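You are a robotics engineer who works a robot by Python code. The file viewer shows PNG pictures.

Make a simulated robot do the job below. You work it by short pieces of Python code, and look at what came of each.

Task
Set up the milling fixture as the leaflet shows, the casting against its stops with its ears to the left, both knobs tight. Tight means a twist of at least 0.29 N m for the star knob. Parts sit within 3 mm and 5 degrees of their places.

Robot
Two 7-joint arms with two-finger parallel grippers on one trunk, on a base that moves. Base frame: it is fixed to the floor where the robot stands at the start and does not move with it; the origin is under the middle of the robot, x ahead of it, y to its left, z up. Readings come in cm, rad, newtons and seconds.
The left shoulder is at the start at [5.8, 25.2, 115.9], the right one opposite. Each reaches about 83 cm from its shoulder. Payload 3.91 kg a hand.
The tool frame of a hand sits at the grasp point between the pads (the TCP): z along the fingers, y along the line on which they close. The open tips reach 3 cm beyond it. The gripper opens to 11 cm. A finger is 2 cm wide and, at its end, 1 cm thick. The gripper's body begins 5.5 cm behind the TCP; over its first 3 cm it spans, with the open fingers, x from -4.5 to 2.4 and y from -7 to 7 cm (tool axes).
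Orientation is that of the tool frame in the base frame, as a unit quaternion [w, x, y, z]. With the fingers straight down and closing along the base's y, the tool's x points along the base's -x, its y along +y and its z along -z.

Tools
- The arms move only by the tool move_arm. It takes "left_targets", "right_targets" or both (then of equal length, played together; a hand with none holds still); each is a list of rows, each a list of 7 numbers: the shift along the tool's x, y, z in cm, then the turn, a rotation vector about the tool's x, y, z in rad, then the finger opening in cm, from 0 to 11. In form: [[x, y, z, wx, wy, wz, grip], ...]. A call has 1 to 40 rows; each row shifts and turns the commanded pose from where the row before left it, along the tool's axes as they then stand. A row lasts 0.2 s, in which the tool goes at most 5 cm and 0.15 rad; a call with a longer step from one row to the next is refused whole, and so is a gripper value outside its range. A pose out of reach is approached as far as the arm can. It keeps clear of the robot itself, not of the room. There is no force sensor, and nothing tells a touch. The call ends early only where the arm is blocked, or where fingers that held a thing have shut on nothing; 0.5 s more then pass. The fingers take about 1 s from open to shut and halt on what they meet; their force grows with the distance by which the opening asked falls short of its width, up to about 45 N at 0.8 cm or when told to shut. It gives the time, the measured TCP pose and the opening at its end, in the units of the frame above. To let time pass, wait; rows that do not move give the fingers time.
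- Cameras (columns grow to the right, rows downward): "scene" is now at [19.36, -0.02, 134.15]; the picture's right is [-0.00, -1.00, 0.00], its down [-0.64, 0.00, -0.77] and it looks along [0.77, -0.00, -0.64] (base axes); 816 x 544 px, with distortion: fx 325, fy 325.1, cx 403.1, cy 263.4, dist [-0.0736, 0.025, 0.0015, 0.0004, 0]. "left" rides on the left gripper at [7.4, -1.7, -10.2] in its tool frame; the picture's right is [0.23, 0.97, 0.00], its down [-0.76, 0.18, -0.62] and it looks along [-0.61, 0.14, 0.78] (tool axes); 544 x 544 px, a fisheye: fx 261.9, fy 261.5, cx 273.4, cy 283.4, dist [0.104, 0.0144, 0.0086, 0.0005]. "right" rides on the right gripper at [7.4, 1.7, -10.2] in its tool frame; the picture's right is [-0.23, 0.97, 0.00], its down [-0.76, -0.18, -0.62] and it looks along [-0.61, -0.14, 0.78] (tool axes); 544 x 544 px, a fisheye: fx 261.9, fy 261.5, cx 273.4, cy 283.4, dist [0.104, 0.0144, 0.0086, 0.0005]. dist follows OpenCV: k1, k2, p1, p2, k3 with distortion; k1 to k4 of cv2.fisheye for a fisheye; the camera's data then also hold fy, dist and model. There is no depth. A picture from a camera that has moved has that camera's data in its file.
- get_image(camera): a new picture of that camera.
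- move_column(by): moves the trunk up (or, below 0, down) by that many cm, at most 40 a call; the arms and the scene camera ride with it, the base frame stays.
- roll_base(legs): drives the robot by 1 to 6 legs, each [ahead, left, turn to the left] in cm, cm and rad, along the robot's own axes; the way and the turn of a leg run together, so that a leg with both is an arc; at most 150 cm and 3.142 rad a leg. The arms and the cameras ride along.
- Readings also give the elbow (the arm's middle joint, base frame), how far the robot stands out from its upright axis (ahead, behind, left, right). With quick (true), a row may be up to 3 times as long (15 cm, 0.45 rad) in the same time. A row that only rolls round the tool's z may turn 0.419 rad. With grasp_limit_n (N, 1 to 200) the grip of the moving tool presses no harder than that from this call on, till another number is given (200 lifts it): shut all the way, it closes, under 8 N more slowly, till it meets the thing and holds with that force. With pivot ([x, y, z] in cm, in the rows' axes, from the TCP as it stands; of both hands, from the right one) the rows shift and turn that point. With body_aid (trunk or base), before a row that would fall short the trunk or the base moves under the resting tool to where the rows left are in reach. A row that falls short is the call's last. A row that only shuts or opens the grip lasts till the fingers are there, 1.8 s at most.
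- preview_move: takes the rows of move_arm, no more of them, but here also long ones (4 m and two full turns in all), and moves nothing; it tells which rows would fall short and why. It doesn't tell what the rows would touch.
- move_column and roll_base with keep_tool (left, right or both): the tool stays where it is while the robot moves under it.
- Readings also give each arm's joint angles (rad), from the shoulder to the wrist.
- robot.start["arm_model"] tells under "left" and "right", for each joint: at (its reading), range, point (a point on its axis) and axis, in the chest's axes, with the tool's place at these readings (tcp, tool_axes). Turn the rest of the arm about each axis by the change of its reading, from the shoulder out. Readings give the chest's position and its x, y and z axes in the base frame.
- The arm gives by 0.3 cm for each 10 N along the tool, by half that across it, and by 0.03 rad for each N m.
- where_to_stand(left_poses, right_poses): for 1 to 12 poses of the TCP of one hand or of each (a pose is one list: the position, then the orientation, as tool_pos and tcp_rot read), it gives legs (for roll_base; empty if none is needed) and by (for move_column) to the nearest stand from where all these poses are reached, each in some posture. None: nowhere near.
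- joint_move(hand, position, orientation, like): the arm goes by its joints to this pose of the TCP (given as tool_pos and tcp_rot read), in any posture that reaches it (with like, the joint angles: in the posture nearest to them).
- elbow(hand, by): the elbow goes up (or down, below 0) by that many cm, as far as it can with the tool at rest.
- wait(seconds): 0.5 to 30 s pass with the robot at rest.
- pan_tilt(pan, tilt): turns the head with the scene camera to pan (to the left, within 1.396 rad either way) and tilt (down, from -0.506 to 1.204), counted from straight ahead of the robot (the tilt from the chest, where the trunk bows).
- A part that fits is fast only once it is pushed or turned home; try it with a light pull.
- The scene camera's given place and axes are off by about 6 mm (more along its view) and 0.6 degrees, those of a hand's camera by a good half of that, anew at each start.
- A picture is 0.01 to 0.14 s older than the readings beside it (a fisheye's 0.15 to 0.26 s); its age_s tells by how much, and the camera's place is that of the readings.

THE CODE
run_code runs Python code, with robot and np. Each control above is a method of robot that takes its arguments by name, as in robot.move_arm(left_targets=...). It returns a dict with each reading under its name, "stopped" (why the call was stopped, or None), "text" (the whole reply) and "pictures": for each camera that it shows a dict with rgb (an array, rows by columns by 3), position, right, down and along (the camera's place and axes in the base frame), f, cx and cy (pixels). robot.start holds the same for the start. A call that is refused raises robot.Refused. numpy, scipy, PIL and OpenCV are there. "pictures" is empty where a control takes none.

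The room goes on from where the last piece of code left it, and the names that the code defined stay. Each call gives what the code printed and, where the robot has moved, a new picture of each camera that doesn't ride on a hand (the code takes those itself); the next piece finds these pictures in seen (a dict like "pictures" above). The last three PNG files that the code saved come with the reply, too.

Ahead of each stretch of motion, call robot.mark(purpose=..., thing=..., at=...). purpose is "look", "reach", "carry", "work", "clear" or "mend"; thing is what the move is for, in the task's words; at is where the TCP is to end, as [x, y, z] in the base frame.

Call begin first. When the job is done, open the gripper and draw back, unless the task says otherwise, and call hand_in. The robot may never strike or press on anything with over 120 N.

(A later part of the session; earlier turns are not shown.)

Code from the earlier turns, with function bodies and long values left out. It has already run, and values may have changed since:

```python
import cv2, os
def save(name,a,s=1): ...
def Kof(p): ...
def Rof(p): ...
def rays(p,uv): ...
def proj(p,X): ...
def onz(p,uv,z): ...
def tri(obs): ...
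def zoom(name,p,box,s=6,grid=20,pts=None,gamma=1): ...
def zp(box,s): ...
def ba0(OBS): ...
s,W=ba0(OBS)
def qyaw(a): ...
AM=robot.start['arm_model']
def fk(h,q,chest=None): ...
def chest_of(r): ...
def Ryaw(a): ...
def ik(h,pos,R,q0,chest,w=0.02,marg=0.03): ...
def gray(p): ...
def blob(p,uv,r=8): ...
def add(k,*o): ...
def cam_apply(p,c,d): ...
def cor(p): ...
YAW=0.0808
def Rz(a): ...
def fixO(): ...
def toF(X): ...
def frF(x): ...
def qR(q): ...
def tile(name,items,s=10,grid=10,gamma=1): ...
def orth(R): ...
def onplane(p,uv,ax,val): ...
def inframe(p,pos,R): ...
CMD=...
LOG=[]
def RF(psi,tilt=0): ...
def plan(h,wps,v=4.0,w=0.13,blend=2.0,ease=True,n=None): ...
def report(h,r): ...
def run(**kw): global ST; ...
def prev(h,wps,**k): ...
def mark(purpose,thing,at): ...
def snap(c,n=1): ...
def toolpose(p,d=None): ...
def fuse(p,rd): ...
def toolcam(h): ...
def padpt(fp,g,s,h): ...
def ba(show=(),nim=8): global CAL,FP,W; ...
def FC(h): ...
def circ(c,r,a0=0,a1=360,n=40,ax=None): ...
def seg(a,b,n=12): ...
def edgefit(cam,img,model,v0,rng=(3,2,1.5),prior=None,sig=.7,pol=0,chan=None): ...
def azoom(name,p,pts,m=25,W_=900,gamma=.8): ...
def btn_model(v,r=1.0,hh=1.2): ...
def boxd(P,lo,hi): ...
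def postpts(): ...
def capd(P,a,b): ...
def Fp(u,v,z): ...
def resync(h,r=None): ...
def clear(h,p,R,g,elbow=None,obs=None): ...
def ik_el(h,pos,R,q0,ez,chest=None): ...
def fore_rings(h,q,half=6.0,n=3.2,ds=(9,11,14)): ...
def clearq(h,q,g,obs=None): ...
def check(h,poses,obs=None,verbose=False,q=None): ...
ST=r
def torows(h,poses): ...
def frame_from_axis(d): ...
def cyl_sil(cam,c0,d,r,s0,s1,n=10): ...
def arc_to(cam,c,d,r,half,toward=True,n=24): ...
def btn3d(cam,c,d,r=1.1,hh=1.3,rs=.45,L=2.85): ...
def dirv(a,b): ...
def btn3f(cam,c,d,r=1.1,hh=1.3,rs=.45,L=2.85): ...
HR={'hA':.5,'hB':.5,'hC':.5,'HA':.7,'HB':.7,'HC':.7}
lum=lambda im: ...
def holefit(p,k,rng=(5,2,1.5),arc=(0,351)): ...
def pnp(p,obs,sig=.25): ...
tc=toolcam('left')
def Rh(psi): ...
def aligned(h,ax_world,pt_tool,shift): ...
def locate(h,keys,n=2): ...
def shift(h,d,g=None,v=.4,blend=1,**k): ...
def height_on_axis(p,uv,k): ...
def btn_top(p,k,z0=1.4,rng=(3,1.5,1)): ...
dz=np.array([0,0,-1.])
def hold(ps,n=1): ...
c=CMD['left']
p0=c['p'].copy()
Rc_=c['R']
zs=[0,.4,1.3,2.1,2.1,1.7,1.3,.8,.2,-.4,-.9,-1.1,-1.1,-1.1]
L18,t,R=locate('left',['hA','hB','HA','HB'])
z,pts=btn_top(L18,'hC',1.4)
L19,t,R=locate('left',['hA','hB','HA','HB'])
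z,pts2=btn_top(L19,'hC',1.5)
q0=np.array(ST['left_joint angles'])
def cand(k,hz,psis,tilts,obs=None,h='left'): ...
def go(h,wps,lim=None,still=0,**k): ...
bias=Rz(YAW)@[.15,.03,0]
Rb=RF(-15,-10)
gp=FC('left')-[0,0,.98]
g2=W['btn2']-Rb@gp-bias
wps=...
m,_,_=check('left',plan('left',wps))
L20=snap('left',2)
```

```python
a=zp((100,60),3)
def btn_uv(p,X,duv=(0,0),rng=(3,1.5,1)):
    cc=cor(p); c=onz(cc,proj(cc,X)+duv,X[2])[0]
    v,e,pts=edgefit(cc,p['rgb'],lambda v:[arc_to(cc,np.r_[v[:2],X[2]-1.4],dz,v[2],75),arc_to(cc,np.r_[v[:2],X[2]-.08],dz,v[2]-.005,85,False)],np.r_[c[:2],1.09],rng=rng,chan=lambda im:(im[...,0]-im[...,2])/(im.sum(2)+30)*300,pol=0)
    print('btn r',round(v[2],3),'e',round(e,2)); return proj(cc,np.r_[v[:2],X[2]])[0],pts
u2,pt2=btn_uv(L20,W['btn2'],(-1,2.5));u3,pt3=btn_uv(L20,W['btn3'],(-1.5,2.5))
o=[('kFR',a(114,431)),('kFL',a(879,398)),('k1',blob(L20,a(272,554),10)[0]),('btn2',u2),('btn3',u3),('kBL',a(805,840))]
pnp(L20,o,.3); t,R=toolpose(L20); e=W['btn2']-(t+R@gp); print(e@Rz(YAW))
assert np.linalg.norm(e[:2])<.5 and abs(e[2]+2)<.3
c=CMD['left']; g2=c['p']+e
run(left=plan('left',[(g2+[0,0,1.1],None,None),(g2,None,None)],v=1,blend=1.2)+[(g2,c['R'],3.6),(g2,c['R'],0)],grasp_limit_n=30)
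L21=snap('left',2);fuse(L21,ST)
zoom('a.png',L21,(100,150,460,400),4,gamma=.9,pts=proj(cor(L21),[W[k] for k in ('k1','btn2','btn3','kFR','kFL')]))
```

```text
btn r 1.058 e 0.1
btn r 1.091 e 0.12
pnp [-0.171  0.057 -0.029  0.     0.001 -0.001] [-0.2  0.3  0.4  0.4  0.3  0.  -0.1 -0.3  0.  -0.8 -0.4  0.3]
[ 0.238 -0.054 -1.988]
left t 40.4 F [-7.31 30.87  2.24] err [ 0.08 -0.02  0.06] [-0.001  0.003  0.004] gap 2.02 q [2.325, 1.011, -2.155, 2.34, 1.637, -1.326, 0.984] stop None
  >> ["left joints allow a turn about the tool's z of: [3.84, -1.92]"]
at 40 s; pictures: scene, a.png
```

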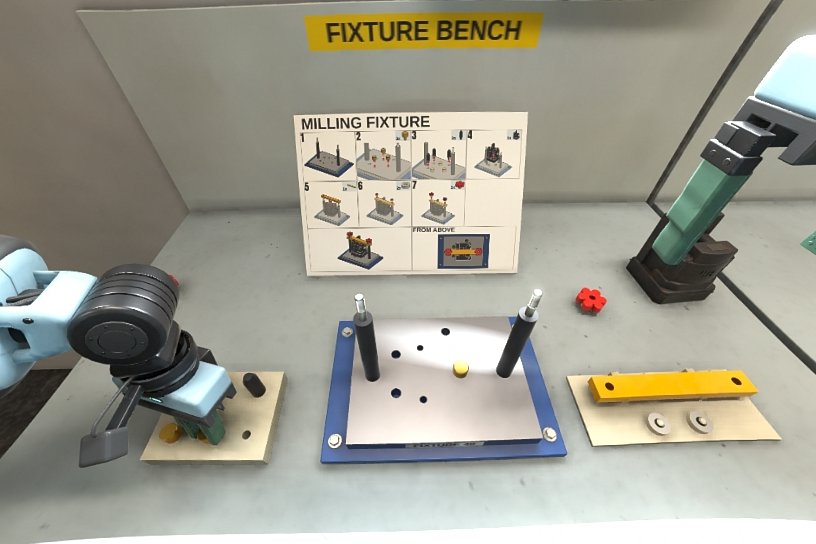

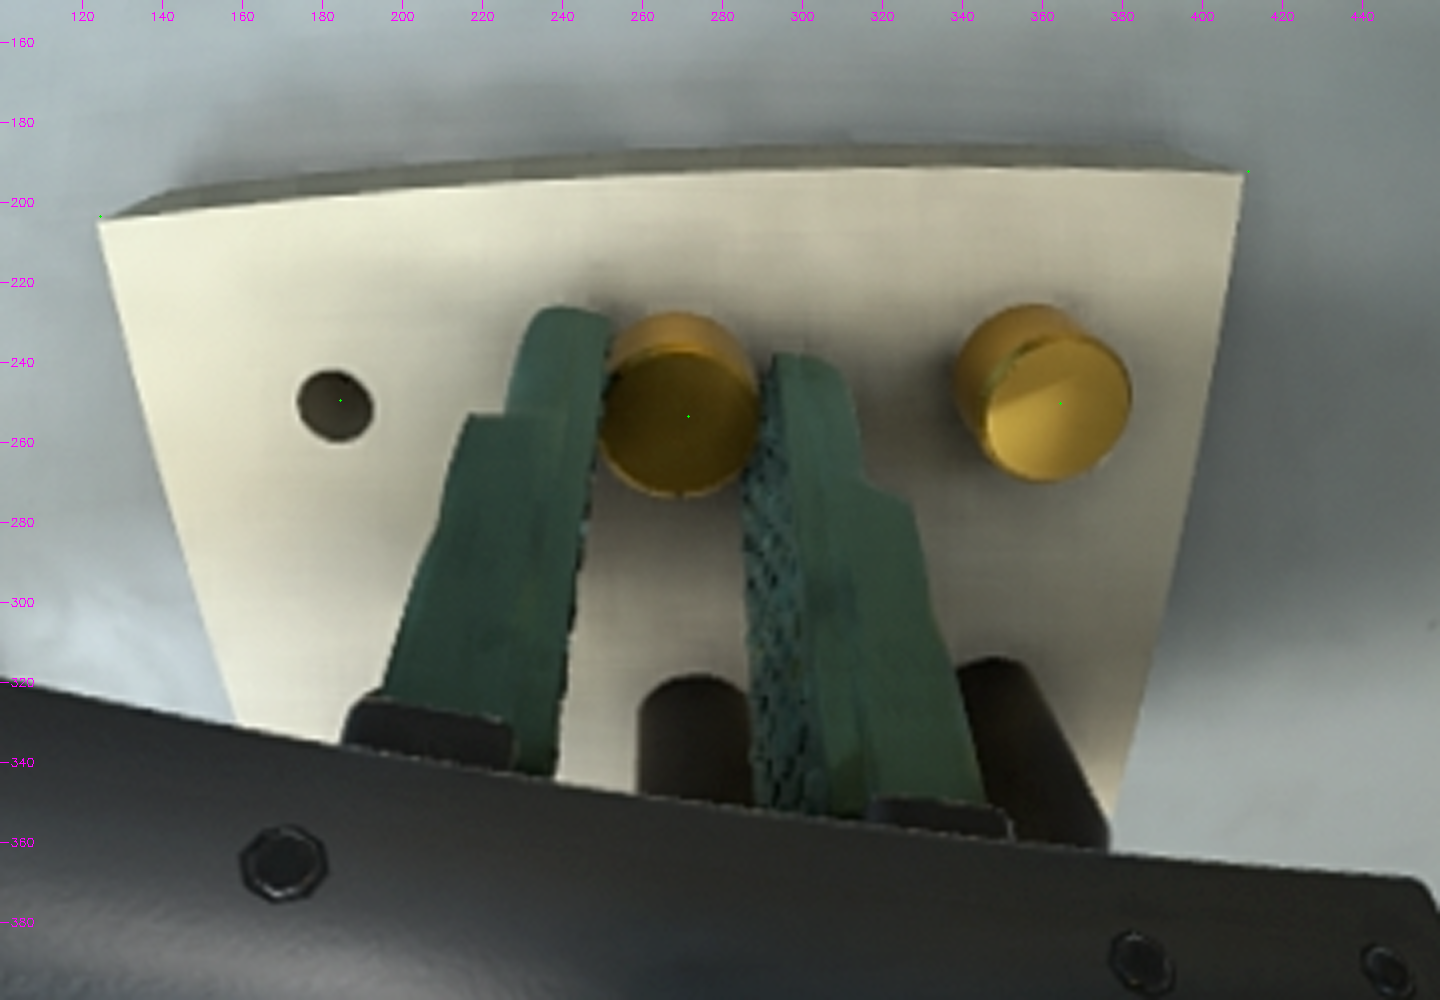

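```python
a=zp((100,150),4)
u3,pt3=btn_uv(L21,W['btn3'],(-1,1))
pnp(L21,[('kFR',a(97,224)),('kFL',a(1244,175)),('k1',blob(L21,a(335,406),13)[0]),('btn3',u3)],.3)
t,R=toolpose(L21); cB=R.T@(W['btn2']-t); dB=R.T@dz; print(cB,dB,gp)
def held_btn(p,cB,dB):
    F=frame_from_axis(dB); ch=lambda im:(im[...,0]-im[...,2])/(im.sum(2)+30)*300
    M=lambda v:[arc_to(tc,cB+F@[v[0],v[1],1.4],dB,1.085,55),arc_to(tc,cB+F@[v[2],v[1],.08],dB,1.08,60,False)]
    v,e,pts=edgefit(tc,p['rgb'],M,[0,0,0],rng=(3,1.5,1),chan=ch); print('held offset (bottom x, y, top x)',v,round(e,2)); return v,pts
held_btn(L21,cB,dB)
bias=Rz(YAW)@[.18,.05,-.05]
pl=W['hB']+[0,0,1.4]-Rb@cB-bias
c=CMD['left']
wps=[(c['p']+[0,0,4.6],None,None,2),(Fp(-11,19,7),None,None),(Fp(-10.5,4,7),None,None),(Fp(-7,0.3,7),None,None),(Fp(1.5,0.6,7),None,None),(pl+[0,0,3.4],None,None,2.5),(pl+[0,0,2.3],None,None,1.5)]
m,_,_=check('left',plan('left',wps+[(pl,None,None)],v=3.2)); assert m>1
mark("carry","second rest button",pl)
go('left',wps,v=3.2,still=2)
print(clearq('left',ST['left_joint angles'],3))
L22,t,R=locate('left',['hA','HA','HB'])
v,pts=held_btn(L22,cB,dB)
print('tip-hole',(t+R@(cB+3*dB)-W['hB'])@Rh(-15),(R@dB)@Rh(-15))
zoom('a.png',L22,(100,40,500,360),3,gamma=.9,pts=np.vstack([pts,proj(cor(L22),np.vstack([circ(W[k],HR[k]) for k in HR]))]))
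```

```text
btn r 1.095 e 0.2
pnp [-0.073  0.055 -0.048  0.     0.001 -0.   ] [-0.1 -0.1  0.3  0.5  0.2  0.2 -0.3 -0.6]
[ 0.067 -0.045  1.894] [-0.174  0.003  0.985] [-0.012 -0.105  1.856]
held offset (bottom x, y, top x) [-0.029 -0.058  0.017] 0.09
20 rows; min clear {'body': 2.0, 'bump': 3.4, 'fing': 5.2, 'cam': 4.5, 'brk': 5.4, 'disc': 4.4, 'wrist': 4.9, 'fore': 1.5} ikerr 0.0 q [ 2.04  0.1  -1.77  1.5   1.79 -1.46  1.1 ] elbow [ 60.  24. 117.]
left t 44.9 F [4.6  2.4  5.67] err [0.13 0.11 0.06] [-0.001  0.003  0.004] gap 2.02 q [2.19, 0.082, -1.88, 1.511, 1.948, -1.375, 1.066] stop None
  >> ["left joints allow a turn about the tool's z of: [4.014, -2.269]"]
4.0
hA r 0.512 e 0.09 duv [-0.7  0.5]
HA r 0.714 e 0.1 duv [-0.5  0.5]
HB r 0.711 e 0.09 duv [-0.4  0.8]
pnp [-0.034  0.034 -0.053  0.     0.    -0.   ] [ 0.  0.  0. -0. -0. -0.]
act-cmd [0.036 0.144 0.013] [-0.     0.001  0.002]
held offset (bottom x, y, top x) [-0.021 -0.066  0.015] 0.16
tip-hole [-0.166  0.059  0.763] [-0.     0.003 -1.   ]
at 45 s; pictures: scene, a.png
```

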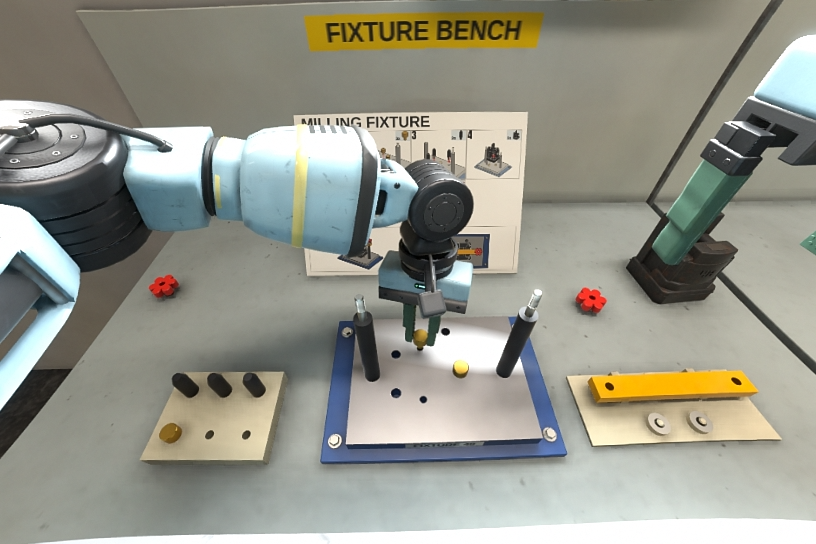

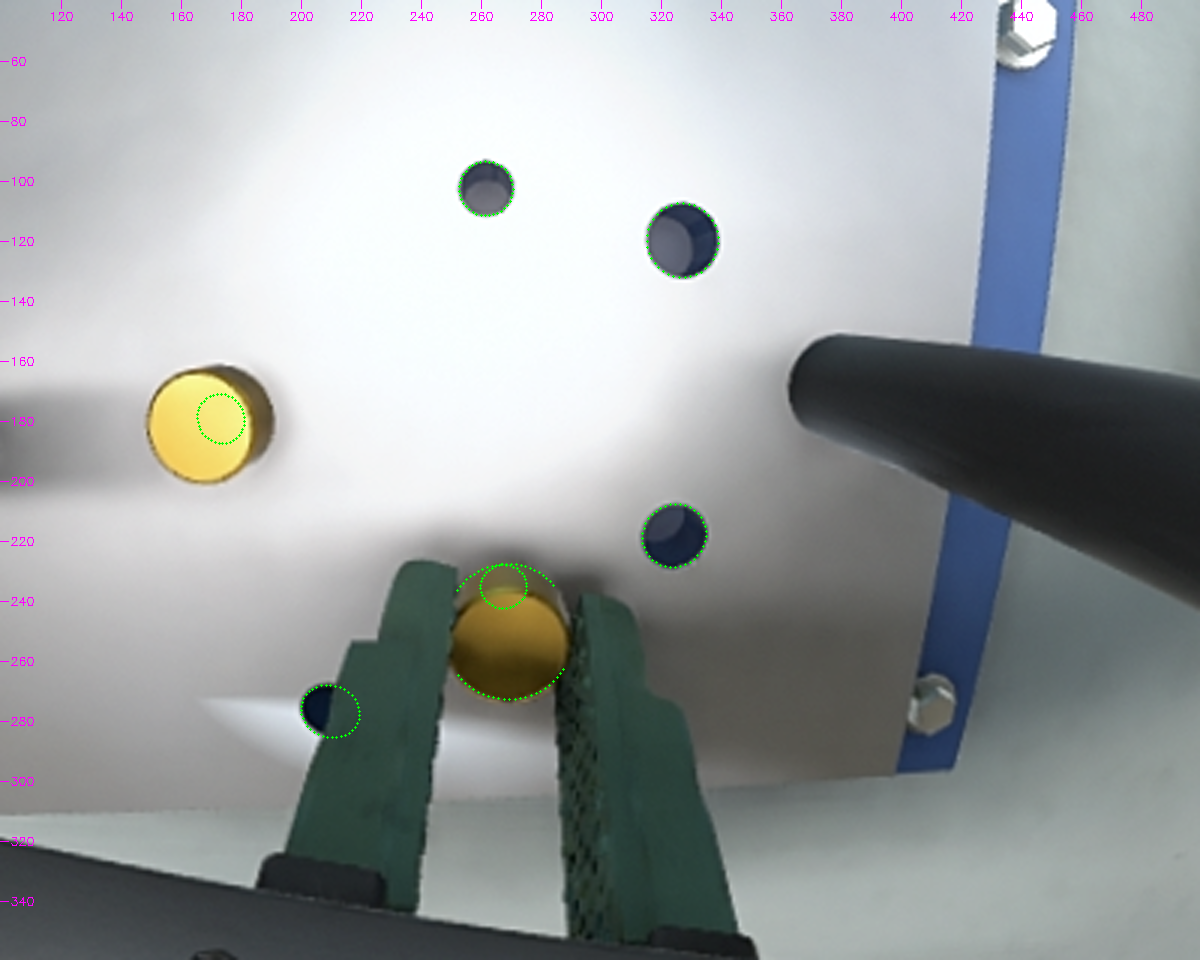

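```python
cB=cB+[0,-.062,0]
e=t+R@(cB+3*dB)-W['hB']; c=CMD['left']; pm=c['p']-e   # tip at the mouth
run(left=[(pm+[0,0,z],c['R'],0) for z in (.55,.3,.05,-.25,-.5,-.55,-.55)])
L23,t,R=locate('left',['hA','HA','HB']); v,pts=held_btn(L23,cB,dB)
e=(t+R@(cB+3*dB)-W['hB']); print('tip-hole',e@Rh(-15))
if e[2]<-.3 and abs(v[0])<.08:
    mark("work","second rest button, pressed home",pm-[0,0,1.6])
    run(left=[(pm+[0,0,z],c['R'],0) for z in (-.9,-1.4,-1.8,-2.0,-2.0)])
    L24,t,R=locate('left',['hA','HA','HB']); v,pts=held_btn(L24,cB,dB); print('top',(t+R@cB-W['hB'])@Rh(-15),clearq('left',ST['left_joint angles'],3))
```

```text
left t 46.4 F [4.76 2.33 4.37] err [0.13 0.08 0.08] [-0.001  0.003  0.004] gap 2.02 q [2.168, 0.079, -1.89, 1.501, 1.929, -1.361, 1.063] stop None
  >> ["left joints allow a turn about the tool's z of: [4.014, -2.094]"]
hA r 0.511 e 0.09 duv [-2.   2.8]
HA r 0.715 e 0.08 duv [-2.   2.7]
HB r 0.713 e 0.09 duv [-1.8  2.7]
pnp [-0.142  0.095 -0.046  0.     0.001  0.   ] [-0.   0.   0.1  0.  -0.  -0.1]
act-cmd [0.022 0.173 0.011] [-0.002  0.     0.003]
held offset (bottom x, y, top x) [-0.042 -0.001  0.011] 0.12
tip-hole [-0.017  0.018 -0.552]
left t 47.5 F [4.74 2.38 3.32] err [0.12 0.13 0.48] [-0.001  0.003  0.004] gap 2.02 q [2.145, 0.073, -1.901, 1.492, 1.913, -1.349, 1.061] stop None
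  >> ["left joints allow a turn about the tool's z of: [4.014, -2.094]"]
hA r 0.514 e 0.08 duv [-1.8  1. ]
HA r 0.719 e 0.08 duv [-1.7  1. ]
HB r 0.712 e 0.08 duv [-1.5  1.4]
pnp [-0.058  0.083 -0.046  0.     0.     0.001] [-0.1  0.1  0.1  0.   0.  -0.1]
act-cmd [0.033 0.171 0.33 ] [-0.001  0.001  0.003]
held offset (bottom x, y, top x) [-0.07   0.014  0.003] 0.12
top [-0.008  0.015  1.316] 2.1
at 48 s; pictures: scene
```

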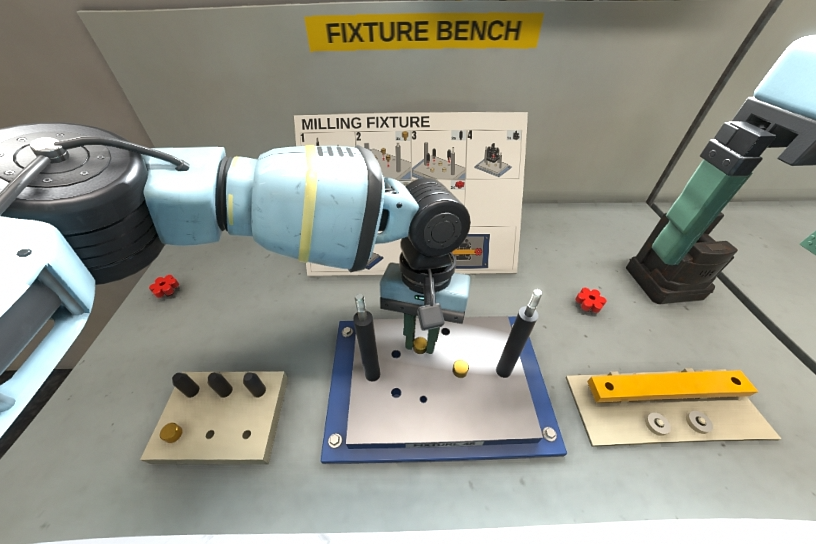

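```python
c=CMD['left']; Rb3=RF(-68,-12)
g3=W['btn3']-Rb3@gp-Rz(YAW)@[.03,.08,0]
mark("clear","second rest button",c['p']+[0,0,4])
run(left=[(c['p']+[0,0,.3],c['R'],3.6)])
c=CMD['left']
wps=[(c['p']+[0,0,3],None,None,2),(Fp(1,0.6,7),None,None),(Fp(-7,0.3,7),None,None),(Fp(-12,5,7.3),RF(-25,-8),None),(Fp(-12.5,19,7.3),RF(-45,-9),None),(g3+[0,0,4.5]+Rz(YAW)@[-.7,-2,0],Rb3,None),(g3+[0,0,2],None,None,2)]
m,_,_=check('left',plan('left',wps)); assert m>1
print(robot.preview_move(left_targets=torows('left',plan('left',wps)))['text'])
mark("reach","third rest button",g3)
go('left',wps,still=1)
L25=snap('left',2);fuse(L25,ST)
zoom('a.png',L25,(100,60,544,400),3,gamma=.9,pts=proj(cor(L25),[W[k] for k in ('k1','btn3','pin1','pin2','pin3','kFR','kFL','kBL')]))
```

```text
left t 48.3 F [4.76 2.39 3.29] err [0.13 0.14 0.15] [-0.001  0.005  0.004] gap 3.59 q [2.145, 0.073, -1.899, 1.494, 1.911, -1.351, 1.063] stop None
  >> ["left joints allow a turn about the tool's z of: [4.014, -2.094]"]
18 rows; min clear {'body': 1.9, 'bump': 5.3, 'fing': 3.8, 'cam': 4.5, 'brk': 5.5, 'disc': 5.1, 'wrist': 6.1, 'fore': 2.4} ikerr 0.0 q [ 2.33  1.14 -2.09  2.41  1.51 -1.54  0.06] elbow [ 40.  51. 120.]
every row is in reach
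left t 52.3 F [-7.59 35.52  4.27] err [ 0.   -0.06  0.1 ] [0.002 0.006 0.006] gap 3.59 q [2.367, 1.127, -2.133, 2.414, 1.524, -1.517, 0.059] stop None
  >> ["left joints allow a turn about the tool's z of: [2.967, -2.793]"]
at 52 s; pictures: scene, a.png
```

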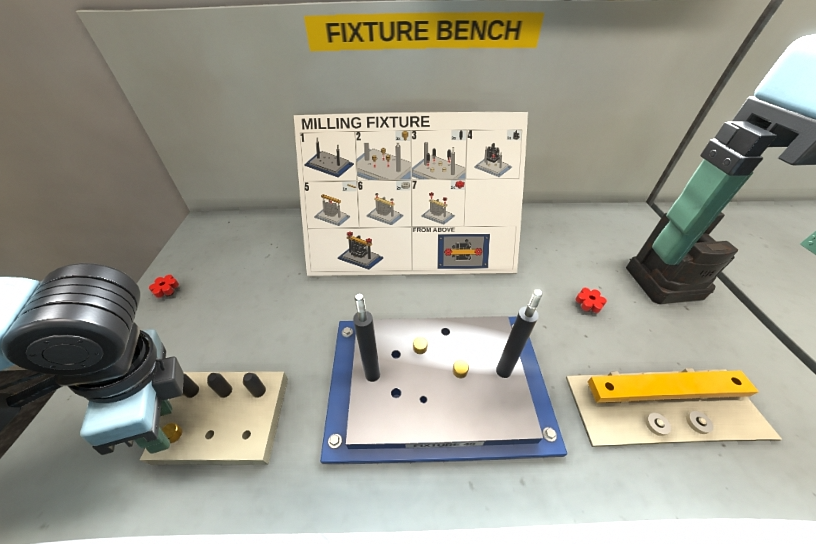

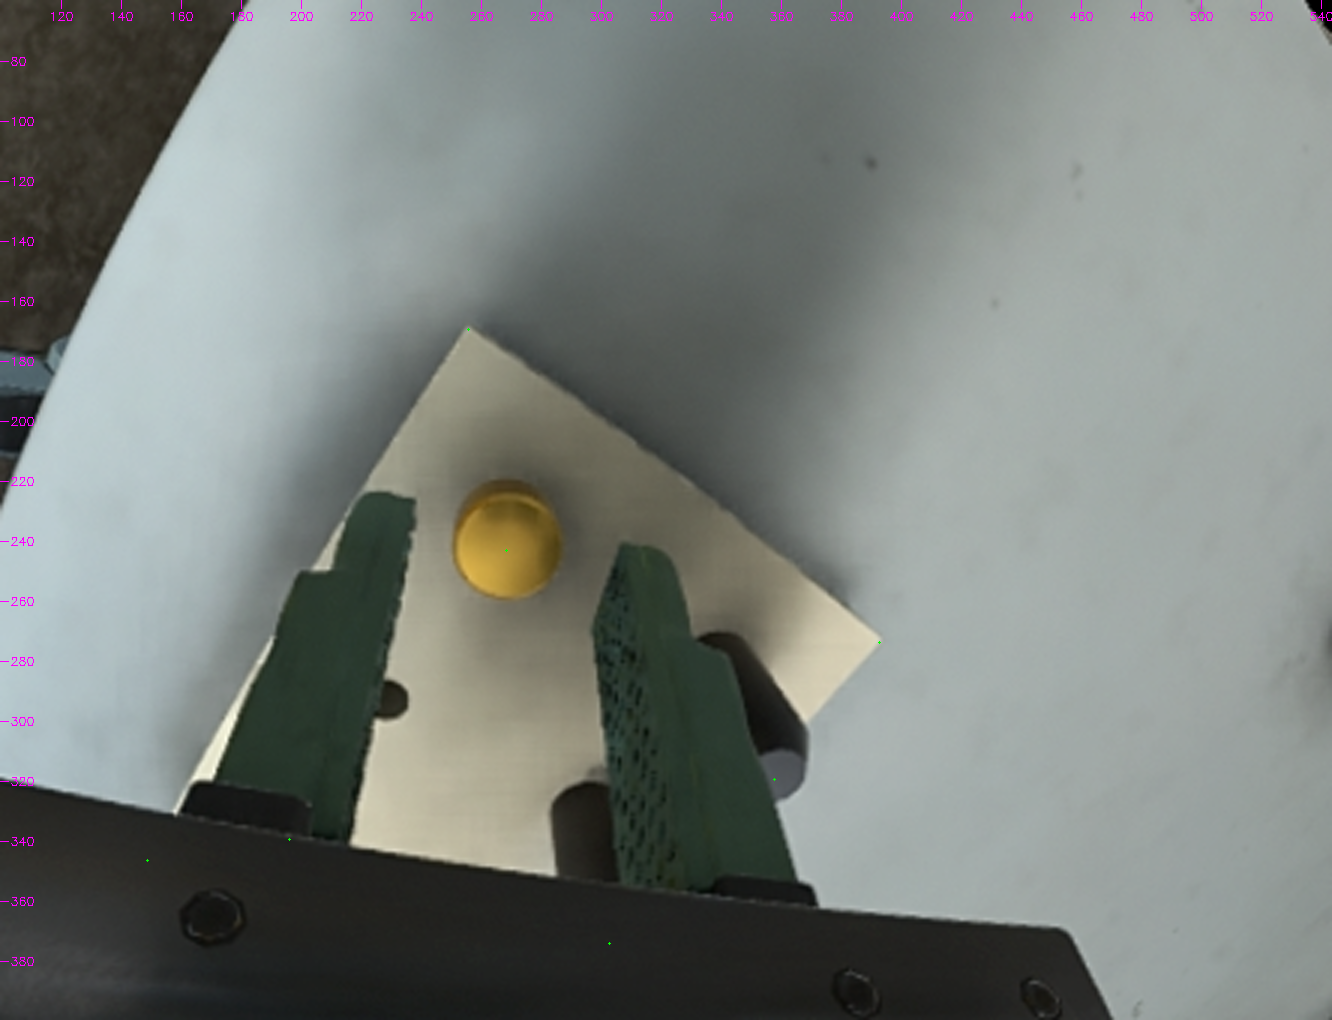

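```python
a=zp((100,60),3)
u3,pt3=btn_uv(L25,W['btn3'],(.5,-1))
pnp(L25,[('kFL',a(469,325)),('btn3',u3),('kBL',a(882,640))],.3); t,R=toolpose(L25); e=W['btn3']-(t+R@gp); print(e@Rz(YAW))
assert np.linalg.norm(e[:2])<.5 and abs(e[2]+2)<.3
c=CMD['left']; g3=c['p']+e
run(left=plan('left',[(g3+[0,0,1.1],None,None),(g3,None,None)],v=1,blend=1.2)+[(g3,c['R'],3.6),(g3,c['R'],0)],grasp_limit_n=30)
L26=snap('left',2);fuse(L26,ST); dB=R.T@dz; cB=gp-.06*dB
v,pts=held_btn(L26,cB,dB)
pl=W['hA']+[0,0,1.4]-Rb3@cB-Rz(YAW)@[.08,.12,0]
wps=[(g3+[0,0,4.6],None,None,2),(Fp(-11,24,7),None,None),(Fp(-12,9,7),None,None),(Fp(-9,1.6,7),None,None),(pl+[0,0,3.6],None,None,2.5),(pl+[0,0,2.3],None,None,1.5)]
m,_,_=check('left',plan('left',wps+[(pl,None,None)],v=3.2),verbose=True); assert m>.6
mark("carry","third rest button",pl)
go('left',wps,v=3.2,still=2)
print(clearq('left',ST['left_joint angles'],3))
L27,t,R=locate('left',['HA','HB'])
v,pts=held_btn(L27,cB,dB)
print('tip-hole',(t+R@(cB+3*dB)-W['hA'])@Rh(-68),(R@dB)@Rh(-68))
zoom('a.png',L27,(100,40,500,360),3,gamma=.9,pts=np.vstack([pts,proj(cor(L27),np.vstack([circ(W[k],HR[k]) for k in HR]))]))
```

```text
btn r 1.081 e 0.16
pnp [ 0.021 -0.052 -0.057 -0.    -0.001 -0.001] [-0.1  0.3  0.1 -0.5  0.   0.3]
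[-0.053  0.13  -2.024]
left t 54.3 F [-7.63 35.82  2.1 ] err [ 0.02  0.12 -0.05] [0.001 0.004 0.008] gap 2.06 q [2.339, 1.112, -2.182, 2.402, 1.466, -1.47, 0.073] stop None
  >> ["left joints allow a turn about the tool's z of: [2.967, -2.967]"]
held offset (bottom x, y, top x) [-0.145 -0.042 -0.127] 0.24
[-7.6 35.7  2.6] [ 2.35  1.12 -2.17  2.41  1.48 -1.48  0.07] 0.0 [ 40.  51. 120.] ('wrist', 17.5) 18.9
[-7.6 35.7  4. ] [ 2.36  1.14 -2.12  2.42  1.51 -1.52  0.06] 0.0 [ 40.  51. 120.] ('wrist', 17.7) 19.2
[-7.7 35.4  5.7] [ 2.39  1.14 -2.09  2.43  1.57 -1.55  0.06] 0.0 [ 40.  51. 121.] ('wrist', 17.9) 19.4
[-8.2 33.9  6.6] [ 2.4   1.09 -2.07  2.45  1.61 -1.55  0.11] 0.0 [ 41.  51. 122.] ('wrist', 16.9) 18.4
[-8.9 31.2  6.8] [ 2.38  1.   -2.03  2.47  1.64 -1.53  0.22] 0.0 [ 44.  49. 122.] ('wrist', 14.9) 16.4
[-9.8 28.3  6.9] [ 2.36  0.89 -1.99  2.48  1.67 -1.51  0.34] 0.09 [ 47.  47. 123.] ('wrist', 12.8) 14.2
[-10.6  25.3   7. ] [ 2.34  0.77 -1.97  2.48  1.7  -1.48  0.45] 0.09 [ 49.  44. 124.] ('wrist', 11.0) 12.4
[-11.1  22.3   7. ] [ 2.29  0.67 -1.89  2.47  1.72 -1.49  0.55] 0.0 [ 52.  42. 123.] ('bump', 9.2) 10.8
[-11.3  19.3   7. ] [ 2.26  0.56 -1.85  2.42  1.74 -1.48  0.62] 0.0 [ 54.  39. 123.] ('bump', 7.5) 9.4
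[-11.5  16.3   7. ] [ 2.23  0.45 -1.81  2.37  1.76 -1.49  0.68] 0.0 [ 56.  35. 122.] ('body', 6.0) 8.5
[-11.7  13.2   7. ] [ 2.21  0.35 -1.78  2.31  1.77 -1.49  0.72] 0.0 [ 58.  32. 122.] ('body', 4.5) 7.4
[-11.8  10.2   7. ] [ 2.19  0.25 -1.76  2.24  1.78 -1.5   0.75] 0.0 [ 59.  29. 122.] ('body', 4.1) 5.6
[-11.2   7.3   7. ] [ 2.18  0.16 -1.75  2.15  1.79 -1.5   0.75] 0.0 [ 59.  26. 122.] ('body', 4.6) 4.8
[-10.1   4.5   7. ] [ 2.17  0.09 -1.74  2.04  1.8  -1.52  0.72] 0.0 [ 60.  24. 121.] ('fore', 4.3) 4.3
[-8.7  2.4  7. ] [ 2.17  0.04 -1.73  1.94  1.81 -1.53  0.67] 0.0 [ 60.  22. 121.] ('fore', 4.0) 4.0
[-6.6  1.8  6.9] [ 2.16  0.03 -1.74  1.86  1.8  -1.54  0.6 ] 0.0 [ 60.  22. 121.] ('fore', 3.7) 3.7
[-4.6  1.9  6.6] [ 2.13  0.04 -1.73  1.81  1.78 -1.57  0.54] 0.0 [ 60.  22. 120.] ('fore', 3.0) 3.0
[-3.7  2.   5.4] [ 2.13  0.04 -1.77  1.78  1.77 -1.54  0.51] 0.0 [ 60.  22. 120.] ('fore', 2.3) 2.3
[-3.6  2.   3.9] [ 2.1   0.04 -1.78  1.77  1.73 -1.53  0.51] 0.0 [ 60.  22. 119.] ('fore', 0.9) 0.9
[-3.6  2.   3.2] [ 2.08  0.04 -1.79  1.77  1.72 -1.52  0.51] 0.0 [ 60.  22. 118.] ('fore', 0.2) 0.2
20 rows; min clear {'body': 3.3, 'bump': 3.9, 'fing': 5.0, 'cam': 4.8, 'brk': 5.6, 'disc': 4.5, 'wrist': 2.9, 'fore': 0.2} ikerr 0.09 q [ 2.08  0.04 -1.79  1.77  1.72 -1.52  0.51] elbow [ 60.  22. 118.]
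Traceback (most recent call last):
  File "code54", line 12, in <module>
    m,_,_=check('left',plan('left',wps+[(pl,None,None)],v=3.2),verbose=True); assert m>.6
                                                                                     ^^^^
AssertionError
at 54 s; pictures: scene
```

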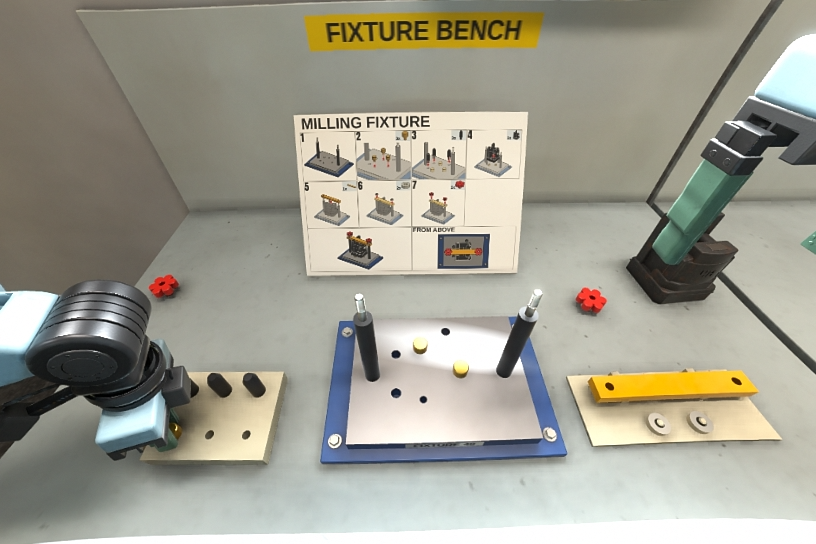

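```python
F=frame_from_axis(dB); cB=cB+F@[(v[0]+v[2])/2,v[1],0]
for ps_ in (-80,-95,-110):
    Rr=RF(ps_,-12); pl=W['hA']+[0,0,1.4]-Rr@cB-Rz(YAW)@[.08,.12,0]
    wps=[(g3+[0,0,4.6],None,None,2),(Fp(-10,24,7),None,None),(Fp(-11.5,9,7),RF((ps_-68)/2,-12),None),(Fp(-9,1.6,7),Rr,None),(pl+[0,0,3.6],None,None,2.5),(pl+[0,0,2.3],None,None,1.5)]
    m,_,_=check('left',plan('left',wps+[(pl,None,None)],v=3.2))
psi=-78; Rr=RF(psi,-12); pl=W['hA']+[0,0,1.4]-Rr@cB-Rz(YAW)@[.08,.12,0]
wps=[(g3+[0,0,4.6],None,None,2),(Fp(-10,24,7),None,None),(Fp(-11.5,9,7),RF(-73,-12),None),(Fp(-9,1.6,7),Rr,None),(pl+[0,0,3.6],None,None,2.5),(pl+[0,0,2.3],None,None,1.5)]
m,_,_=check('left',plan('left',wps,v=3.2)); assert m>1.5
mark("carry","third rest button",pl)
go('left',wps,v=3.2,still=2)
m,_,_=check('left',plan('left',[(pl,None,None)],v=1))
if m<1.2:
    ST=robot.elbow(hand='left',by=6); report('left',ST); check('left',plan('left',[(pl,None,None)],v=1))
L27,t,R=locate('left',['HA','HB'])
v,pts=held_btn(L27,cB,dB)
print('tip-hole',(t+R@(cB+3*dB)-W['hA'])@Rh(psi),(R@dB)@Rh(psi))
zoom('a.png',L27,(100,40,500,360),3,gamma=.9,pts=np.vstack([pts,proj(cor(L27),np.vstack([circ(W[k],HR[k]) for k in HR]))]))
```

```text
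19 rows; min clear {'body': 3.7, 'bump': 4.0, 'fing': 5.0, 'cam': 3.5, 'brk': 4.9, 'disc': 4.6, 'wrist': 3.0, 'fore': -1.1} ikerr 0.0 q [ 1.97  0.05 -1.68  1.79  1.59 -1.67  0.34] elbow [ 60.  23. 115.]
19 rows; min clear {'body': 4.0, 'bump': 4.0, 'fing': 5.2, 'cam': 1.7, 'brk': 3.5, 'disc': 4.9, 'wrist': 3.4, 'fore': -1.6} ikerr 0.0 q [ 1.92  0.05 -1.64  1.82  1.5  -1.73  0.12] elbow [ 60.  23. 113.]
20 rows; min clear {'body': 4.1, 'bump': 5.1, 'fing': 5.6, 'cam': -0.3, 'brk': 2.2, 'disc': 5.4, 'wrist': 4.0, 'fore': -1.8} ikerr 0.0 q [ 1.89  0.05 -1.62  1.86  1.43 -1.76 -0.12] elbow [ 60.  23. 112.]
19 rows; min clear {'body': 3.7, 'bump': 4.4, 'fing': 4.9, 'cam': 4.3, 'brk': 5.1, 'disc': 5.0, 'wrist': 4.3, 'fore': 0.5} ikerr 0.0 q [ 1.97  0.06 -1.62  1.8   1.61 -1.73  0.38] elbow [ 60.  23. 115.]
Traceback (most recent call last):
  File "code55", line 9, in <module>
    m,_,_=check('left',plan('left',wps,v=3.2)); assert m>1.5
                                                       ^^^^^
AssertionError
at 54 s; pictures: none, as the robot has not moved
```

```python
def fkj(h,q,chest):
    m=AM[h]; R=np.eye(3); t=np.zeros(3); pts=[];axs=[]
    for i in range(7):
        a=np.array(m['axis'][i]); a=a/np.linalg.norm(a); p=np.array(m['point'][i]); pts.append(R@p+t); axs.append(R@a)
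        Ri=cv2.Rodrigues(a*(q[i]-m['at'][i]))[0]; t=t+R@(p-Ri@p); R=R@Ri
    cp,cR=chest; cR=orth(cR); pos=cR@(R@np.array(m['tcp'])+t)+cp; Rt=cR@R@orth(np.array(m['tool_axes']).T); pts=np.array(pts)@cR.T+cp; axs=np.array(axs)@cR.T
    return pos,Rt,np.vstack([np.cross(axs,pos-pts).T,30*axs.T])
def ik(h,pos,R,q0,chest,marg=.02):
    lo,hi=np.array(AM[h]['range']).T; q=np.array(q0,float)
    for it in range(40):
        p,Rt,J=fkj(h,q,chest); e=np.r_[pos-p,30*cv2.Rodrigues(R@Rt.T)[0].ravel()]; n=np.linalg.norm(e)
        if n<1e-3: break
        e=e*min(1,1.5/n); Jm=J.copy()
        for _ in range(3):
            dq=Jm.T@np.linalg.solve(Jm@Jm.T+.05*np.eye(6),e); bad=((q+dq>hi-marg)&(dq>0)&(q>hi-marg-1e-4))|((q+dq<lo+marg)&(dq<0)&(q<lo+marg+1e-4))
            if not bad.any(): break
            Jm[:,bad]=0
        q=np.clip(q+dq,lo+marg,hi-marg)
    return q,n
sv=dict(CMD['left']); l=[x for x in LOG if x[1]['time_s']==40.4][0]; CMD['left']=dict(l[0]['left']); l2=[x for x in LOG if x[1]['time_s']==44.9][0]
check('left',plan('left',[(CMD['left']['p']+[0,0,4.6],None,None,2),(Fp(-11,19,7),None,None),(Fp(-10.5,4,7),None,None),(Fp(-7,0.3,7),None,None),(Fp(1.5,0.6,7),None,None),(l2[0]['left']['p'],None,None)]),q=np.array(l[1]['left_joint angles'])); print(l2[1]['left_joint angles'])
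CMD['left']=sv
check('left',plan('left',wps,v=3.2));check('left',plan('left',wps+[(pl,None,None)],v=3.2))
```

```text
16 rows; min clear {'body': 2.0, 'bump': 3.3, 'fing': 5.2, 'cam': 4.8, 'brk': 5.5, 'disc': 4.4, 'wrist': 4.9, 'fore': 3.9} ikerr 0.0 q [ 2.19  0.08 -1.88  1.52  1.95 -1.38  1.07] elbow [ 60.  24. 121.]
[2.19, 0.082, -1.88, 1.511, 1.948, -1.375, 1.066]
19 rows; min clear {'body': 3.7, 'bump': 4.4, 'fing': 4.9, 'cam': 4.3, 'brk': 5.1, 'disc': 5.0, 'wrist': 4.3, 'fore': 3.3} ikerr 0.0 q [ 2.23  0.01 -1.85  1.8   1.82 -1.45  0.34] elbow [ 59.  21. 123.]
19 rows; min clear {'body': 3.7, 'bump': 4.0, 'fing': 4.9, 'cam': 3.7, 'brk': 5.0, 'disc': 4.6, 'wrist': 3.0, 'fore': 1.5} ikerr 0.0 q [ 2.19  0.   -1.89  1.79  1.78 -1.42  0.35] elbow [ 60.  21. 121.]
at 54 s; pictures: none, as the robot has not moved
```

```python
mark("carry","third rest button",pl)
go('left',wps,v=3.2,still=2)
m,_,_=check('left',plan('left',[(pl,None,None)],v=1))
L27,t,R=locate('left',['HA','HB'])
v,pts=held_btn(L27,cB,dB)
print('tip-hole',(t+R@(cB+3*dB)-W['hA'])@Rh(psi),(R@dB)@Rh(psi))
zoom('a.png',L27,(100,40,500,360),3,gamma=.9,pts=np.vstack([pts,proj(cor(L27),np.vstack([circ(W[k],HR[k]) for k in HR]+[W['pFL']]))]))
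```

```text
left t 58.6 F [-3.45  2.16  5.45] err [ 0.18  0.1  -0.01] [-0.005  0.001  0.007] gap 2.06 q [2.225, 0.017, -1.85, 1.792, 1.813, -1.45, 0.34] stop None
  >> ["left joints allow a turn about the tool's z of: [3.316, -2.793]"]
5 rows; min clear {'body': 4.3, 'bump': 4.0, 'fing': 4.9, 'cam': 3.7, 'brk': 5.0, 'disc': 4.6, 'wrist': 3.0, 'fore': 1.4} ikerr 0.0 q [ 2.19 -0.   -1.89  1.78  1.77 -1.42  0.34] elbow [ 60.  21. 121.]
HA r 0.694 e 0.1 duv [-0.9 -0.1]
HB r 0.704 e 0.05 duv [-0.8 -0.3]
pnp [ 0.043  0.02   0.027  0.    -0.    -0.001] [ 0.  -0.1 -0.   0.1]
act-cmd [0.17  0.121 0.012] [-0.005 -0.     0.004]
held offset (bottom x, y, top x) [0.096 0.03  0.056] 0.18
tip-hole [0.046 0.091 0.711] [ 0.006  0.002 -1.   ]
at 59 s; pictures: scene, a.png
```

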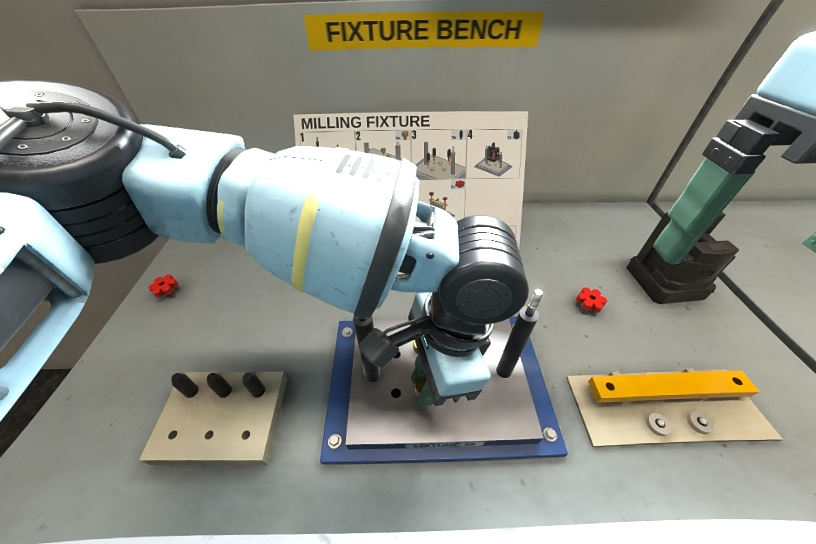

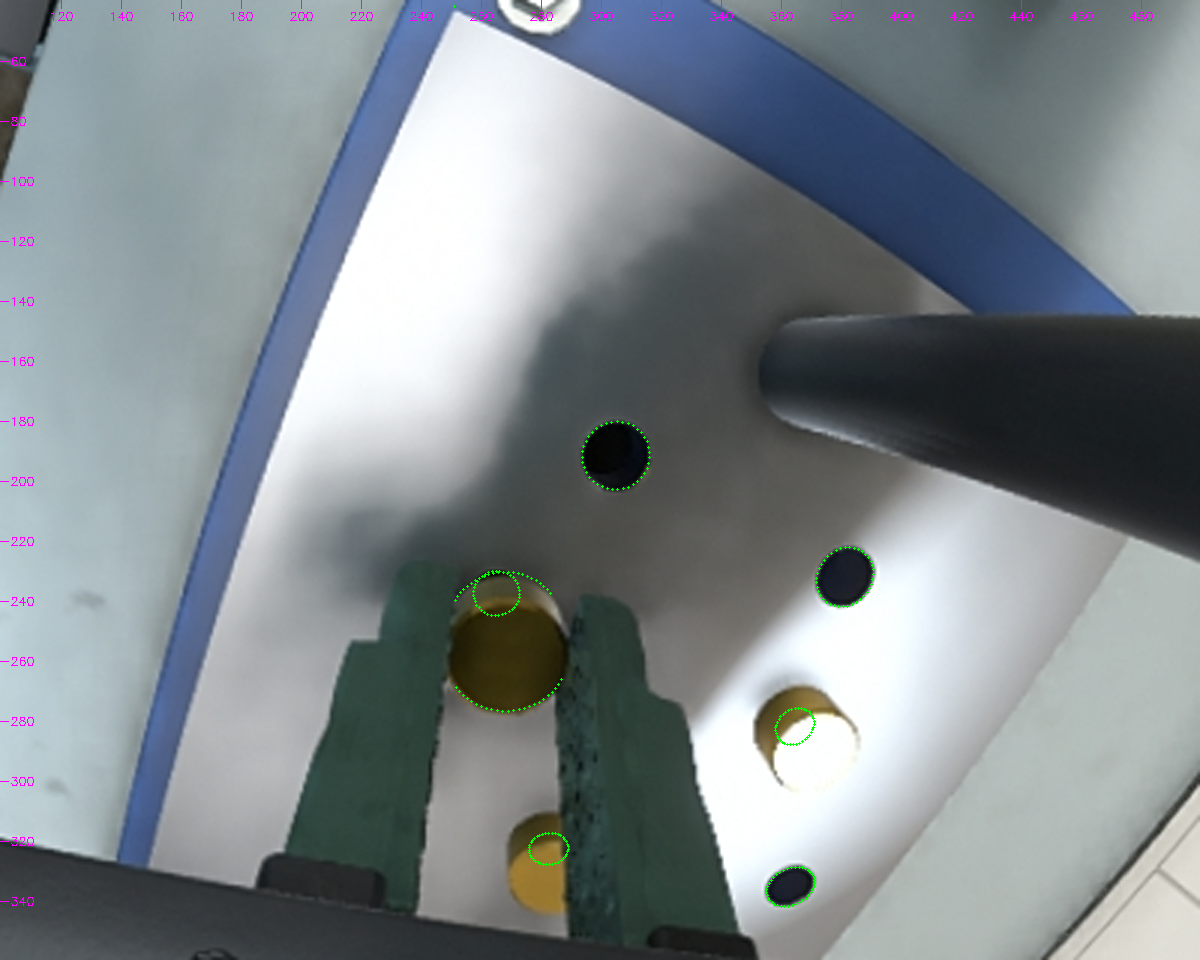

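```python
a=zp((100,40),3)
pnp(L27,L27['o']+[('HC',holefit(L27,'HC')[0])],.15); t,R=toolpose(L27)
def held_btn(p,cB,dB,ch=None):
    F=frame_from_axis(dB)
    M=lambda v:[arc_to(tc,cB+F@[v[0],v[1],1.4],dB,1.09,55),arc_to(tc,cB+F@[v[2],v[1],.08],dB,1.085,60,False)]
    v,e,pts=edgefit(tc,p['rgb'],M,[0,0,0],rng=(2.5,1.5,1),chan=ch); print('held offset (bottom x, y, top x)',v,round(e,2)); return v,pts
out=[]
for p_ in (L26,L27):
    held_btn(p_,cB,dB,lambda im:im[...,0]-im[...,2]); v,pts=held_btn(p_,cB,dB); out.append((p_,(238,218,298,288),pts))
tile('a.png',out,11,gamma=.7)
print(cB,'tip-hole',(t+R@(cB+3*dB)-W['hA'])@Rh(psi))
```

```text
HC r 0.696 e 0.08 duv [-0.3 -0.3]
pnp [ 0.026  0.029  0.059 -0.001 -0.001  0.   ] [ 0.1 -0.1 -0.2  0.   0.1  0.1]
held offset (bottom x, y, top x) [ 0.001  0.051 -0.002] 0.19
held offset (bottom x, y, top x) [0.016 0.019 0.069] 0.13
held offset (bottom x, y, top x) [ 0.016  0.017 -0.025] 0.11
held offset (bottom x, y, top x) [0.017 0.047 0.034] 0.11
[-0.132 -0.147  1.769] tip-hole [0.046 0.085 0.747]
at 59 s; pictures: a.png
```

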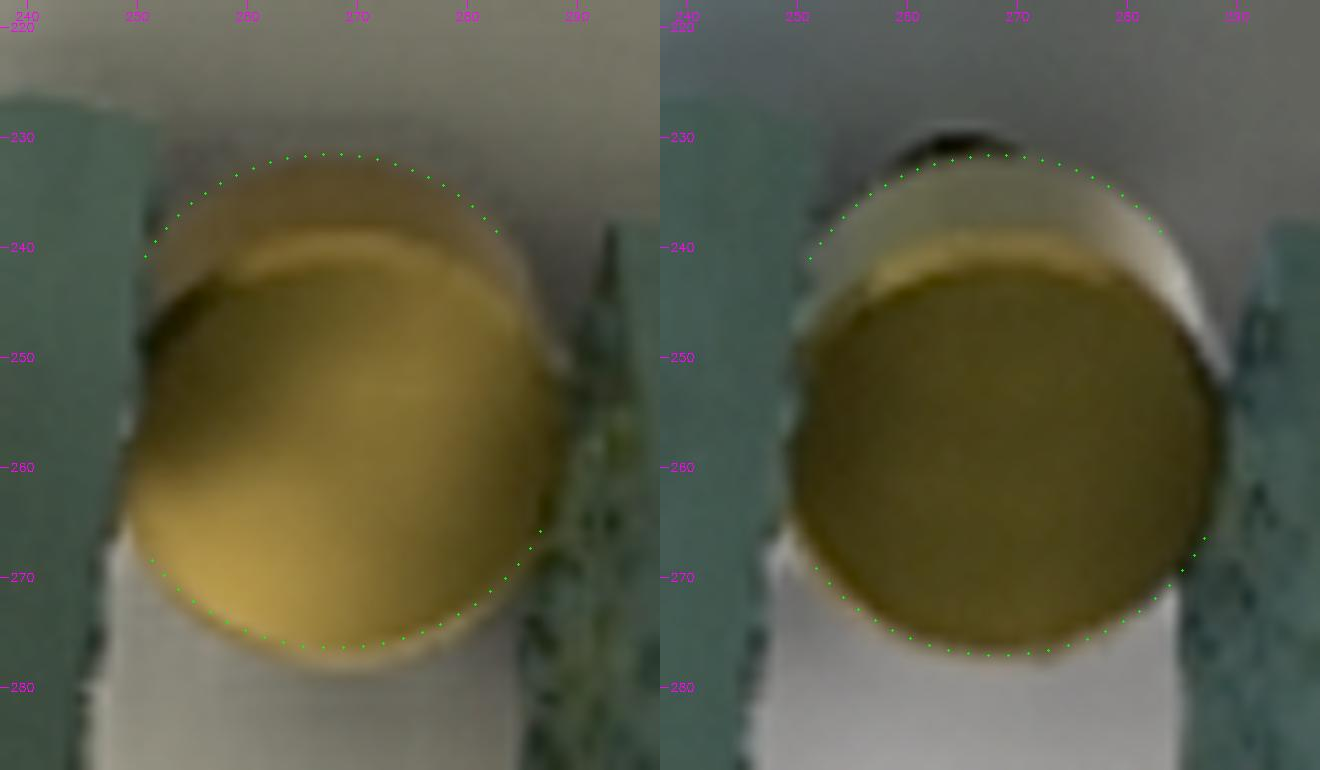

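```python
cB=cB+[.005,.04,0]
e=t+R@(cB+3*dB)-W['hA']; c=CMD['left']; pm=c['p']-e
run(left=[(pm+[0,0,z],c['R'],0) for z in (.55,.3,.05,-.25,-.5,-.55,-.55)])
L28,t,R=locate('left',['HA','HB']); v,pts=held_btn(L28,cB,dB)
e=(t+R@(cB+3*dB)-W['hA']); print('tip-hole',e@Rh(psi))
if e[2]<-.3 and abs(v[0])<.12:
    mark("work","third rest button, pressed home",pm-[0,0,1.6])
    run(left=[(pm+[0,0,z],c['R'],0) for z in (-.9,-1.4,-1.8,-2.0,-2.0)])
    L29,t,R=locate('left',['HA','HB']); v,pts=held_btn(L29,cB,dB); print('top',(t+R@cB-W['hA'])@Rh(psi),clearq('left',ST['left_joint angles'],3))
```

```text
left t 60.1 F [-3.53  2.16  4.31] err [0.23 0.08 0.15] [-0.005  0.001  0.007] gap 2.06 q [2.204, 0.012, -1.868, 1.792, 1.791, -1.436, 0.347] stop None
  >> ["left joints allow a turn about the tool's z of: [3.316, -2.793]"]
HA r 0.709 e 0.09 duv [-0.5  0.4]
HB r 0.709 e 0.07 duv [0.  0.3]
pnp [ 0.029  0.027 -0.061  0.     0.    -0.001] [ 0.1 -0.1 -0.1  0.1]
act-cmd [0.185 0.126 0.103] [-0.006  0.001  0.005]
held offset (bottom x, y, top x) [0.018 0.026 0.053] 0.15
tip-hole [ 0.001  0.015 -0.495]
left t 61.4 F [-3.68  2.12  3.11] err [0.07 0.05 0.4 ] [-0.002  0.001  0.008] gap 2.06 q [2.192, 0.003, -1.894, 1.785, 1.777, -1.414, 0.347] stop None
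  >> ["left joints allow a turn about the tool's z of: [3.316, -2.793]"]
HA r 0.706 e 0.1 duv [-1.   0.7]
HB r 0.709 e 0.1 duv [-0.5  0.6]
pnp [ 0.039  0.055 -0.051  0.     0.    -0.001] [ 0.1 -0.  -0.1  0. ]
act-cmd [0.161 0.13  0.375] [-0.001 -0.001  0.004]
held offset (bottom x, y, top x) [0.001 0.016 0.067] 0.15
top [-0.036 -0.004  1.328] 1.5
at 61 s; pictures: scene
```

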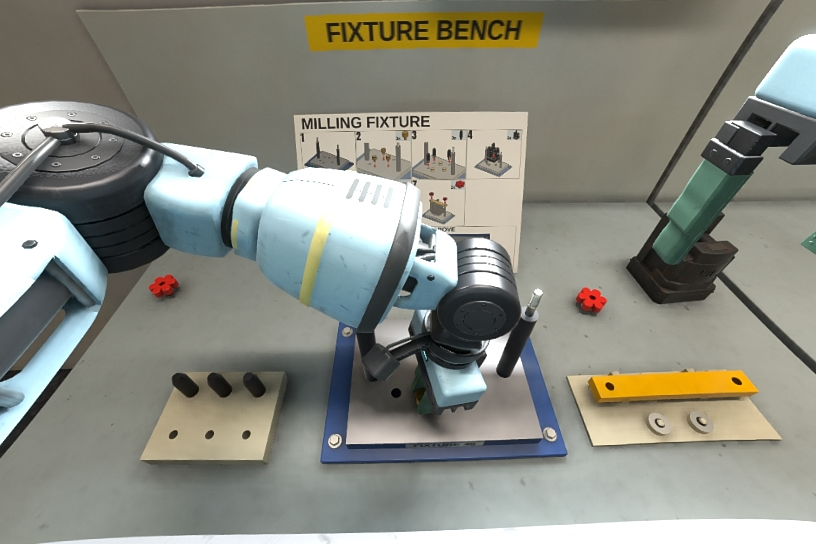

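```python
c=CMD['left']; Rp1=RF(-15,-10)
def pin_gp(Rr): return FC('left')+[0,0,-1.0]-(Rr.T@dz)*1.7     # pin top in the tool frame
g1=W['pin1']-Rp1@pin_gp(Rp1)-Rz(YAW)@[-.05,.08,0]
mark("clear","third rest button",c['p']+[0,0,4])
run(left=[(c['p']+[0,0,.3],c['R'],3.3)])
c=CMD['left']
wps=[(c['p']+[0,0,3],None,None,2),(Fp(-9,2,8),None,None),(Fp(-12,9,9),RF(-65,-11),None),(Fp(-11.5,19,9.5),RF(-45,-10),None),(Fp(-6,25.5,9),RF(-22,-10),None),(g1+[0,0,3.6],Rp1,None,3)]
m,_,_=check('left',plan('left',wps)); assert m>1
mark("reach","first stop pin",g1)
go('left',wps,still=1)
L30=snap('left',2);fuse(L30,ST);S30=snap('scene',3)
zoom('a.png',L30,(100,60,544,400),3,gamma=.8,pts=proj(cor(L30),[W[k] for k in ('k1','pin1','pin2','pin3','kFR','kFL','kBL','kBR')]))
zoom('b.png',S30,(370,315,490,415),8,pts=proj(cor(S30),np.vstack([circ(W[k]+[0,0,1.4],1.05) for k in ('hA','hB','hC')])))
```

```text
left t 62.1 F [-3.7   2.13  3.07] err [0.06 0.06 0.06] [-0.002  0.001  0.008] gap 3.24 q [2.192, 0.003, -1.894, 1.787, 1.777, -1.414, 0.349] stop None
  >> ["left joints allow a turn about the tool's z of: [3.316, -2.793]"]
15 rows; min clear {'body': 4.1, 'bump': 4.1, 'fing': 4.2, 'cam': 3.9, 'brk': 5.1, 'disc': 4.7, 'wrist': 3.2, 'fore': 1.8} ikerr 0.0 q [ 2.36  0.8  -2.02  2.13  1.84 -1.38  0.95] elbow [ 49.  45. 124.]
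left t 65.5 F [-1.42 26.    7.18] err [ 0.09  0.08 -0.04] [-0.003  0.007  0.002] gap 3.24 q [2.36, 0.808, -2.019, 2.128, 1.845, -1.389, 0.946] stop None
  >> ["left joints allow a turn about the tool's z of: [4.014, -2.269]"]
at 66 s; pictures: scene, a.png, b.png
```

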